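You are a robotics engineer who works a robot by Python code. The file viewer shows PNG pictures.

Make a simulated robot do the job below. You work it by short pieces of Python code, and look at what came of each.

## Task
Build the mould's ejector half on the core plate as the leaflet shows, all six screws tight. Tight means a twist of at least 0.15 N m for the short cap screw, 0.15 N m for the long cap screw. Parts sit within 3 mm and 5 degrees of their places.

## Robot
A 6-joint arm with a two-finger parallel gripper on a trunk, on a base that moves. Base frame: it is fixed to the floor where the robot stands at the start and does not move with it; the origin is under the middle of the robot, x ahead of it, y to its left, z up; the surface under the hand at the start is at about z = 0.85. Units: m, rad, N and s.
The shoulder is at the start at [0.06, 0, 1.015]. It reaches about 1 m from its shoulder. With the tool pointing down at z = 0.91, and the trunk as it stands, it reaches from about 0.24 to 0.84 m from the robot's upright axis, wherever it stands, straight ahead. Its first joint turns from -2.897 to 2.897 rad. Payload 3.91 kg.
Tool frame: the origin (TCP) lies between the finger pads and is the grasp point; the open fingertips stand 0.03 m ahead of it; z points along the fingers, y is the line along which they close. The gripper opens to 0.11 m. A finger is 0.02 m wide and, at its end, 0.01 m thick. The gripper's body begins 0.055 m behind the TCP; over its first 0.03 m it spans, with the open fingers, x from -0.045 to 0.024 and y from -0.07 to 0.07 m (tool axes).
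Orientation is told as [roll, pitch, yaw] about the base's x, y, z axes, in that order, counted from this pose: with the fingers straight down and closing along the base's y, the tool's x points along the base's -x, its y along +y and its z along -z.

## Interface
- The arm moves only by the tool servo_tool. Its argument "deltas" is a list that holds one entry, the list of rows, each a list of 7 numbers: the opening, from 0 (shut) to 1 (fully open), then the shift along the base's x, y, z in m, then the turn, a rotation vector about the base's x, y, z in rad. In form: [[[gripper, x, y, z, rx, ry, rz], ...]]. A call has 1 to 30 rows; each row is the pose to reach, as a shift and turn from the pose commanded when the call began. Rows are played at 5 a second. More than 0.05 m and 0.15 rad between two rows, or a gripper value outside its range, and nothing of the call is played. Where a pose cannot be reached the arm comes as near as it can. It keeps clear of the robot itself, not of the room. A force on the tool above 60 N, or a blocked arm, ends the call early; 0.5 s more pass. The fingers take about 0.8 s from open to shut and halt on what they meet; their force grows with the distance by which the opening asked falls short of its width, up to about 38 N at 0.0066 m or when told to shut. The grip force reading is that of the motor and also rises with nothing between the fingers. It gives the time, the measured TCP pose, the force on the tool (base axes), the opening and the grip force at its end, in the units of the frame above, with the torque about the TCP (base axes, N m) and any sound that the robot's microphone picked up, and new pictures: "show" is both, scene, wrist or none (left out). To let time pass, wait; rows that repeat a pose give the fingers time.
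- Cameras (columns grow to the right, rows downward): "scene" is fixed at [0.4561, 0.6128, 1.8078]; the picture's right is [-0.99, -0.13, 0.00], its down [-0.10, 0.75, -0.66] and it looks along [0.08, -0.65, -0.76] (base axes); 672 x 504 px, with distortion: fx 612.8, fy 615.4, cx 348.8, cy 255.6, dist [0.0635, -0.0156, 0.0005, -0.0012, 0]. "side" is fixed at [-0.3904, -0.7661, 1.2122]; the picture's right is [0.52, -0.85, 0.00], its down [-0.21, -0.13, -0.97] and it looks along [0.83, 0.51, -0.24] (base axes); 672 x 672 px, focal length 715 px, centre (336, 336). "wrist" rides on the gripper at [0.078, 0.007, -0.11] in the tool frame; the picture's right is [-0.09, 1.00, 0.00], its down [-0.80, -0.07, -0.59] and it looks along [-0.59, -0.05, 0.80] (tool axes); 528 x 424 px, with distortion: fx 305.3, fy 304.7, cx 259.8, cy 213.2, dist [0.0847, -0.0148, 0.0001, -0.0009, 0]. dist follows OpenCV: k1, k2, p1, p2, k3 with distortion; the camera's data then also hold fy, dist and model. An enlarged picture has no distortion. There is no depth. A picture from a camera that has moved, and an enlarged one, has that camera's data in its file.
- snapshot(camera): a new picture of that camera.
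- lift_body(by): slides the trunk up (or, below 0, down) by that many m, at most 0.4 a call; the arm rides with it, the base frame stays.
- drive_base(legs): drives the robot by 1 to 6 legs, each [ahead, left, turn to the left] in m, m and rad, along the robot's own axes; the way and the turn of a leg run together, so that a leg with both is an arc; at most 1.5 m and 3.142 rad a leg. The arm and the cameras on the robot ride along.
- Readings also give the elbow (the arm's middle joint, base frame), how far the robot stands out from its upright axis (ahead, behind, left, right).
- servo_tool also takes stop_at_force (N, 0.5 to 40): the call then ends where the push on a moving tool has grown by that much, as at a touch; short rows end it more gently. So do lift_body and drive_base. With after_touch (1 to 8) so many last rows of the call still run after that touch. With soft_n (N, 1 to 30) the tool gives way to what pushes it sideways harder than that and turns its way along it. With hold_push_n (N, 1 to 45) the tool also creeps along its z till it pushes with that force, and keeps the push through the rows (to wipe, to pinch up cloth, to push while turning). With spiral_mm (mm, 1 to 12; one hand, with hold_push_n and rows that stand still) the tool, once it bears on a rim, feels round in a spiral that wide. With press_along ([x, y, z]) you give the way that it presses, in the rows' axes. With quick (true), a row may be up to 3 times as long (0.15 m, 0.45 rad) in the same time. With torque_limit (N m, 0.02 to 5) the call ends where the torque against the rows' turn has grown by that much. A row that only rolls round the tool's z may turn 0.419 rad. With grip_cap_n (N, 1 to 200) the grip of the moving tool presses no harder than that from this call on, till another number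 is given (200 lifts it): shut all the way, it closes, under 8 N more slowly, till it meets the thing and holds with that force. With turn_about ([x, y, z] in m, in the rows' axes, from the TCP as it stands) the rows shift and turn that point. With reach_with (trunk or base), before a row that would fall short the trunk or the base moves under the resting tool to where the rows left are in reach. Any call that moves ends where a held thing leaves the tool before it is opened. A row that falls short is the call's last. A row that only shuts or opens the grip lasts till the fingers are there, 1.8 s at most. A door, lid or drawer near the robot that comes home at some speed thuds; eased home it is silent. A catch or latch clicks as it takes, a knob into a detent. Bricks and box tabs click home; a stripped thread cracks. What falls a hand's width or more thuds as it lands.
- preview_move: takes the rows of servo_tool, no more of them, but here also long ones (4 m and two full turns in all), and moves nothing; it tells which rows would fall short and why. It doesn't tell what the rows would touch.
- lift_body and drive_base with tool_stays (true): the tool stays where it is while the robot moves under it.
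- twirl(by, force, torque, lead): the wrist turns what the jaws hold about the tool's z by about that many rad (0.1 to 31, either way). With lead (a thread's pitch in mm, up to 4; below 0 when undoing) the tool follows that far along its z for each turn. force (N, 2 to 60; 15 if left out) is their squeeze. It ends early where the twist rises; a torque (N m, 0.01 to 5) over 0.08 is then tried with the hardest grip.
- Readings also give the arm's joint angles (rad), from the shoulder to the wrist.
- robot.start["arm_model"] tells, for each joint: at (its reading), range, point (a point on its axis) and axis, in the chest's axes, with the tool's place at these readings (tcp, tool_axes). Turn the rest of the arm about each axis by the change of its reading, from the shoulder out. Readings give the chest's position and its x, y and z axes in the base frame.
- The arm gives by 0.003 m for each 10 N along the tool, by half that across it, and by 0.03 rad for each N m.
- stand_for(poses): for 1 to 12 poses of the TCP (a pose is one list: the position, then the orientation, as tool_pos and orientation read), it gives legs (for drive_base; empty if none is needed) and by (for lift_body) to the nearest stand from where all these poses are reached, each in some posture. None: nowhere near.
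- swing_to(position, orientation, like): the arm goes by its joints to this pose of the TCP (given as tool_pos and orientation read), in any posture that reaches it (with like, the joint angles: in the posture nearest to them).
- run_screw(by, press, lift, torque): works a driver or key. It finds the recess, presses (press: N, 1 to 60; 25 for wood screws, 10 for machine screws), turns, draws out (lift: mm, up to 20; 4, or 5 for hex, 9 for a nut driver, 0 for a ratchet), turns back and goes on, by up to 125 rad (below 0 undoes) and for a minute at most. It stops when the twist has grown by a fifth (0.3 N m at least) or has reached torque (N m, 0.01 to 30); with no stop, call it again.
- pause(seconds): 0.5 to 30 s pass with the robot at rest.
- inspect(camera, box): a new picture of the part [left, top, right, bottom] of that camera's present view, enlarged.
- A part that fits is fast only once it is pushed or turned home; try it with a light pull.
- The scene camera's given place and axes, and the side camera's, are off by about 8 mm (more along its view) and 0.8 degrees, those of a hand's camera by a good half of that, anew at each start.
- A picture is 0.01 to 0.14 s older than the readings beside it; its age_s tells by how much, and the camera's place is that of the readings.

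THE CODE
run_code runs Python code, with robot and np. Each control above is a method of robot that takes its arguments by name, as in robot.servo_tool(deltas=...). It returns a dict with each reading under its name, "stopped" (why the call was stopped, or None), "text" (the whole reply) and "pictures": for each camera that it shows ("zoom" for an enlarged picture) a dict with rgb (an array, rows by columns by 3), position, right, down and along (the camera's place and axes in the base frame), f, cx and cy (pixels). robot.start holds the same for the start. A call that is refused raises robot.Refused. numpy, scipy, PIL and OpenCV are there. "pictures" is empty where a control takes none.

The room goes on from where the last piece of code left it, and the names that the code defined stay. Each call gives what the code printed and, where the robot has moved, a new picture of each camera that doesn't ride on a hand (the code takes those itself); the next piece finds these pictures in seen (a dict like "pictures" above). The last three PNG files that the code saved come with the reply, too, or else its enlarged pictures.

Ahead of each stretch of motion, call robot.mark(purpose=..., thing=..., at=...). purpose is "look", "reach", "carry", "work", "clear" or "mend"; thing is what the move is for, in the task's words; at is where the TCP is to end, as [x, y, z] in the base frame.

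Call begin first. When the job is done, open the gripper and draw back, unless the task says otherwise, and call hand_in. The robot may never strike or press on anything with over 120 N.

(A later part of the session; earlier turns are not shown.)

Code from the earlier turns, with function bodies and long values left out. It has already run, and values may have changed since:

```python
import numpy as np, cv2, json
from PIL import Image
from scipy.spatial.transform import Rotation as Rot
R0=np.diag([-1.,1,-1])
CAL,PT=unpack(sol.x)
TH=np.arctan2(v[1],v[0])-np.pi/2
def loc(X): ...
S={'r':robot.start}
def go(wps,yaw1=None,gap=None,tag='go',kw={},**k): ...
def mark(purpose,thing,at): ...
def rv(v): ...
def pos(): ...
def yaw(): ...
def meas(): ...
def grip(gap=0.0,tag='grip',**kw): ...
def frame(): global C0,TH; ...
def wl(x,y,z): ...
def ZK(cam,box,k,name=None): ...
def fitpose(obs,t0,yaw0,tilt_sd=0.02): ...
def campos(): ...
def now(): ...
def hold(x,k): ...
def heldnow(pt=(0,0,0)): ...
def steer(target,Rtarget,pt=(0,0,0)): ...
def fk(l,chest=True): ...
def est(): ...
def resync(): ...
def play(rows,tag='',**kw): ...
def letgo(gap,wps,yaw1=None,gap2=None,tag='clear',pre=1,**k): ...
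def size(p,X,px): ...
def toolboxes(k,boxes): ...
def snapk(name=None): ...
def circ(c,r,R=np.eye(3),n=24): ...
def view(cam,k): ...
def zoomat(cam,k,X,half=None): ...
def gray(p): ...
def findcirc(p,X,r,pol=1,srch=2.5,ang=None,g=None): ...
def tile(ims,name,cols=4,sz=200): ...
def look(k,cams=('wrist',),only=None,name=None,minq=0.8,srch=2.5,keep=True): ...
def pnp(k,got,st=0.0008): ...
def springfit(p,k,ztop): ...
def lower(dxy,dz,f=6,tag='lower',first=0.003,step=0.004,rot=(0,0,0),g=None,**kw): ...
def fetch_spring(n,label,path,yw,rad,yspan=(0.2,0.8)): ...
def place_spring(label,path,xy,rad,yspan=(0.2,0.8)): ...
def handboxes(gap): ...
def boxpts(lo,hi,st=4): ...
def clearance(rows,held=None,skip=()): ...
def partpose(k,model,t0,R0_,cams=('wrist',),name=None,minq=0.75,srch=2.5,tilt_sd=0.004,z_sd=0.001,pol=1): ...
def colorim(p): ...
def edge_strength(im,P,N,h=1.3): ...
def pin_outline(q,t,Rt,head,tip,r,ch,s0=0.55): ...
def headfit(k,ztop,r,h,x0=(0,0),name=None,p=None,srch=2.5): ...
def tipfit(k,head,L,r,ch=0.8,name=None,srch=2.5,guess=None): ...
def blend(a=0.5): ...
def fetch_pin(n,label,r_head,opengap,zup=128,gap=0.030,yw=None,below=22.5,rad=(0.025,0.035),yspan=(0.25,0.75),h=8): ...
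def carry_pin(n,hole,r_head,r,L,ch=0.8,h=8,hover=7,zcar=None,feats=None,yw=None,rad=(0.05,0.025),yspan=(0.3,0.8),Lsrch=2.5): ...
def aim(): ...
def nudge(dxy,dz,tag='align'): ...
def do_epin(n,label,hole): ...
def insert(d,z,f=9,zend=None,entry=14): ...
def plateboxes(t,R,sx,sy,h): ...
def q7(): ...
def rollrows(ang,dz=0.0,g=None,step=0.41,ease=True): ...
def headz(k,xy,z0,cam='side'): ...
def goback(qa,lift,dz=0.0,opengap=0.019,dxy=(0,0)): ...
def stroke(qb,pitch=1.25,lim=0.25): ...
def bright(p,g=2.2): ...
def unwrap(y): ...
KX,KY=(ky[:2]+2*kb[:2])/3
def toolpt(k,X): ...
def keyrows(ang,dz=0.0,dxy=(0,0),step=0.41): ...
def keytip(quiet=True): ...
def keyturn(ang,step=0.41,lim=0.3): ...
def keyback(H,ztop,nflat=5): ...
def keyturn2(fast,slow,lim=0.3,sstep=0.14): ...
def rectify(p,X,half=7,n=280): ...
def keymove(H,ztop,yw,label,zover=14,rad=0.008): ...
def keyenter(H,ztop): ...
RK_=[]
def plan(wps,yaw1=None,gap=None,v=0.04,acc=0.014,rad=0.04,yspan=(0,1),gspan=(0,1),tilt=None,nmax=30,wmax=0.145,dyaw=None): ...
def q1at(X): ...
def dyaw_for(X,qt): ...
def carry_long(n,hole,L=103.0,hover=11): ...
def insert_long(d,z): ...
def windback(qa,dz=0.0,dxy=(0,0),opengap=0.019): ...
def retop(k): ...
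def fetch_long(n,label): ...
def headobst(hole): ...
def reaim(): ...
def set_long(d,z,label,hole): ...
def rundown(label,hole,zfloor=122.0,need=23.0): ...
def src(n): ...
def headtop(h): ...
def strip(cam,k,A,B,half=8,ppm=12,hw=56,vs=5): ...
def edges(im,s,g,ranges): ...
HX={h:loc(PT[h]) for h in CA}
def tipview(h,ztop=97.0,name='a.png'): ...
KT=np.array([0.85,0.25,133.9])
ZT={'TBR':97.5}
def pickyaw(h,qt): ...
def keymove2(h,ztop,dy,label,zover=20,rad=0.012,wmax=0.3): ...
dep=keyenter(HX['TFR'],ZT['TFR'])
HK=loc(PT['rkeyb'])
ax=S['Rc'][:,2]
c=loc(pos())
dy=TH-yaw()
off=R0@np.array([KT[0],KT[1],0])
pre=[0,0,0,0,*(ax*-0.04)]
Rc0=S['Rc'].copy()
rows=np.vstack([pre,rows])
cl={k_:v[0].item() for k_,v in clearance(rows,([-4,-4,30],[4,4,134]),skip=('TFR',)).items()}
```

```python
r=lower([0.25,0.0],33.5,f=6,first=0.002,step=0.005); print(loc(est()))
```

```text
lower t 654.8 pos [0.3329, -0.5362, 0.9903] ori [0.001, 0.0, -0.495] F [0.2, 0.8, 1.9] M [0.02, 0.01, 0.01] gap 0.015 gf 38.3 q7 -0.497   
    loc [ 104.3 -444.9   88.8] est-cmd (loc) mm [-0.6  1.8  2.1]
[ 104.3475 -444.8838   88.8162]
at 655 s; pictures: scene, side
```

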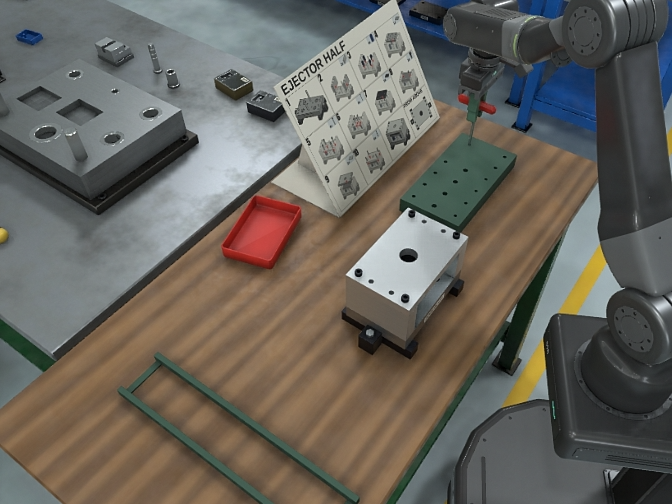

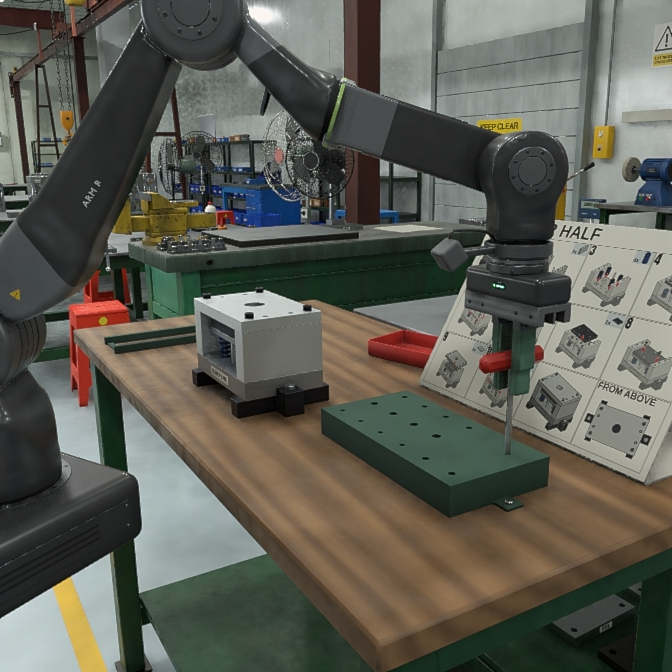

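```python
c=loc(pos()); mark('clear','hex key',wl(c[0]-30,c[1]+20,260)); grip(0.05,'open')
go([wl(c[0],c[1],190),wl(c[0]-30,c[1]+20,260)],None,0.08,tag='draw back',rad=0.03,gspan=(0.4,1),acc=0.011)
w,k=snapk()
a=zoomat('side',k,wl(0,0,35),85); b=zoomat('scene',k,wl(0,0,45),95); c_=zoomat('side',k,wl(KX,KY,40),110)
Image.fromarray(np.asarray(a['rgb']).astype(np.uint8)).save('a.png'); Image.fromarray(np.asarray(b['rgb']).astype(np.uint8)).save('b.png'); Image.fromarray(np.asarray(c_['rgb']).astype(np.uint8)).save('c.png')
```

```text
open t 655.5 pos [0.3337, -0.5365, 0.9889] ori [0.001, 0.001, -0.495] F [-0.4, -0.4, -0.8] M [0.0, -0.01, 0.02] gap 0.05 gf 0.1 q7 -0.497   
    loc [ 104.7 -444.8   87.1] est-cmd (loc) mm [-0.3  1.9  0.4]
    ['mean force: [0.37, -0.22, 0.88]']
draw back t 658.2 pos [0.314, -0.5055, 1.1631] ori [0.001, 0.001, -0.495] F [0.1, -0.2, 0.1] M [0.01, -0.01, -0.02] gap 0.08 gf 0.1 q7 -0.494   
    loc [  72.3 -426.4  261.1] est-cmd (loc) mm [-2.7  0.3  1.1]
at 658 s; pictures: scene, side, a.png, b.png, c.png
```

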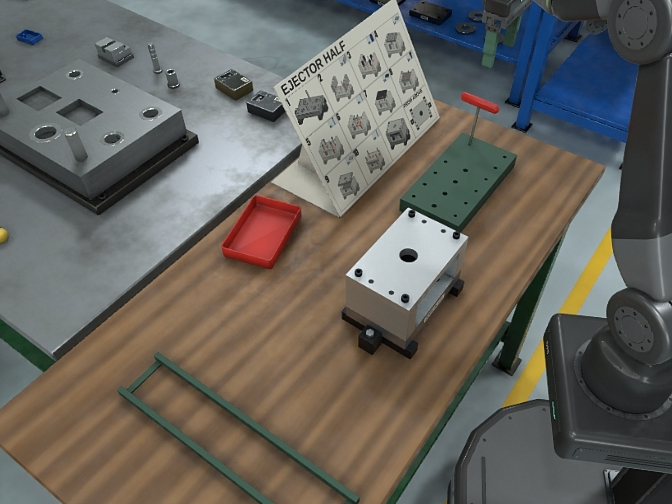

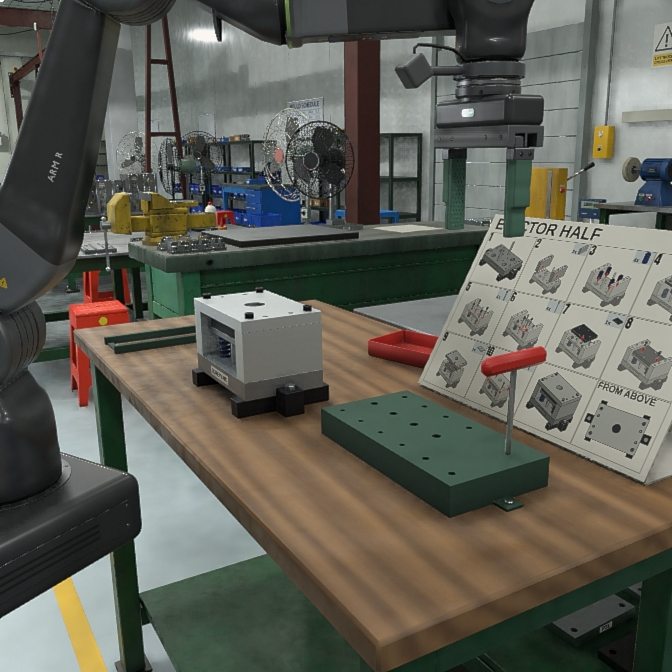

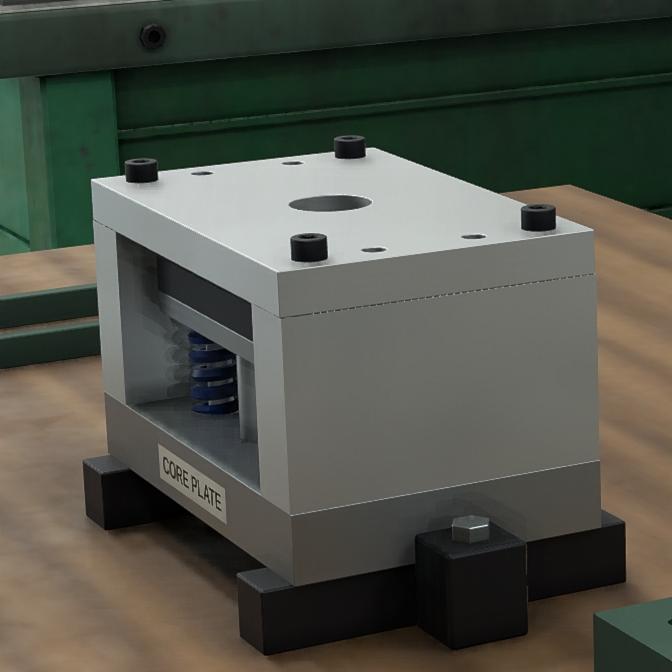

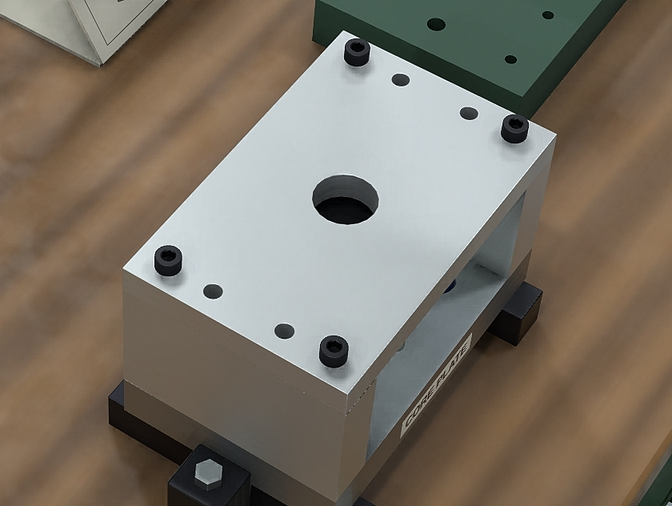

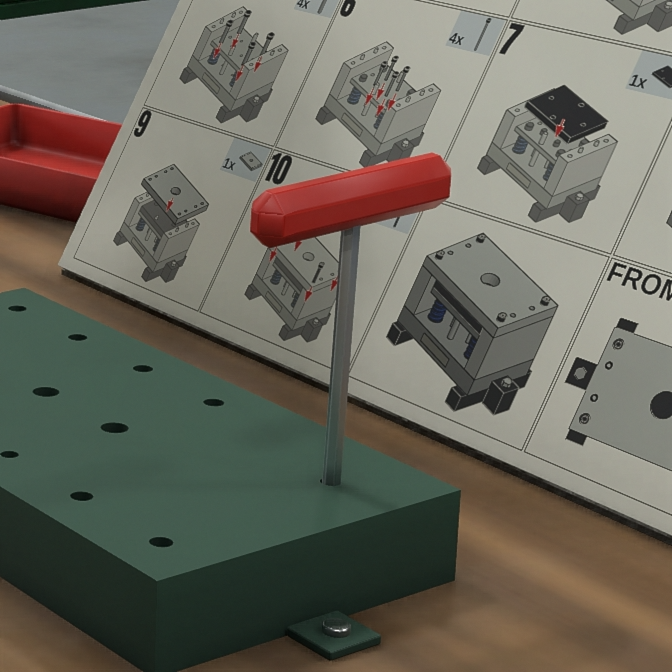

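```python
a=np.asarray(robot.start['pictures']['scene']['rgb']).astype(np.uint8); b=np.asarray(seen['scene']['rgb']).astype(np.uint8)
Image.fromarray(np.hstack([a,b])).save('a.png')
d=cv2.GaussianBlur(np.abs(a.astype(float)*b.mean()/a.mean()-b).mean(2),(0,0),1); Image.fromarray(np.clip(d*5,0,255).astype(np.uint8)).save('b.png')
retop(k)
```

```text
top plate [-0.48  0.49 88.99] -0.005007808290942324
at 658 s; pictures: a.png, b.png
```

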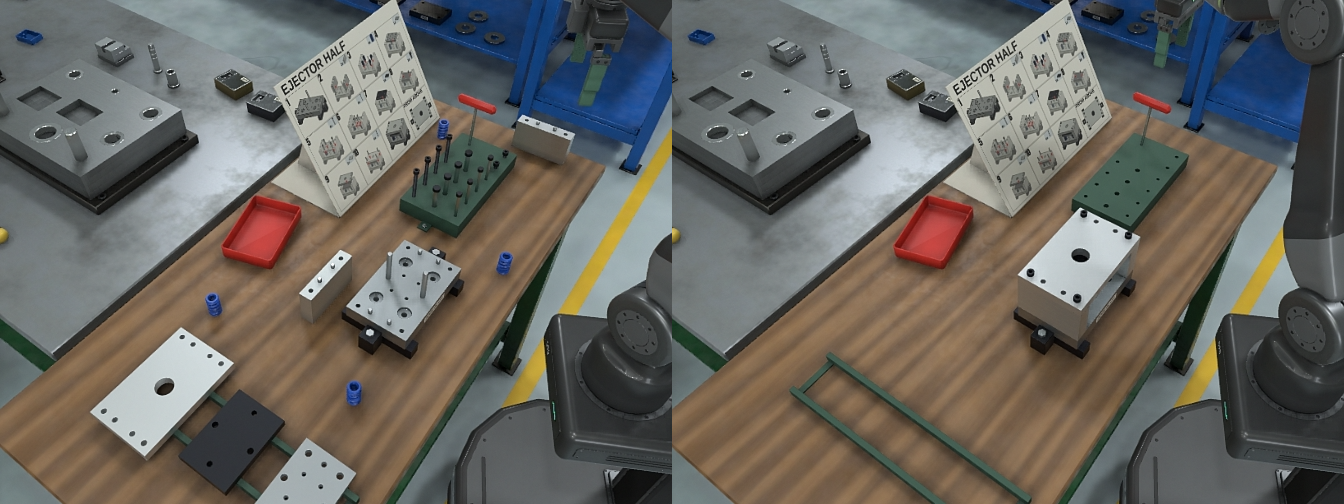

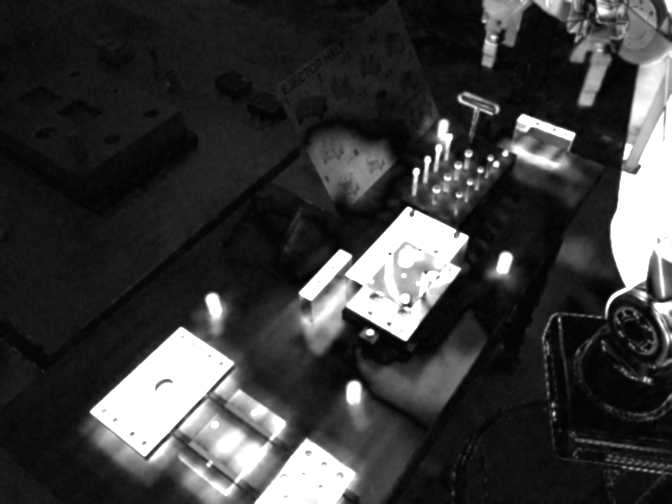

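Request:
hand_in()

```text
Handed in.
```

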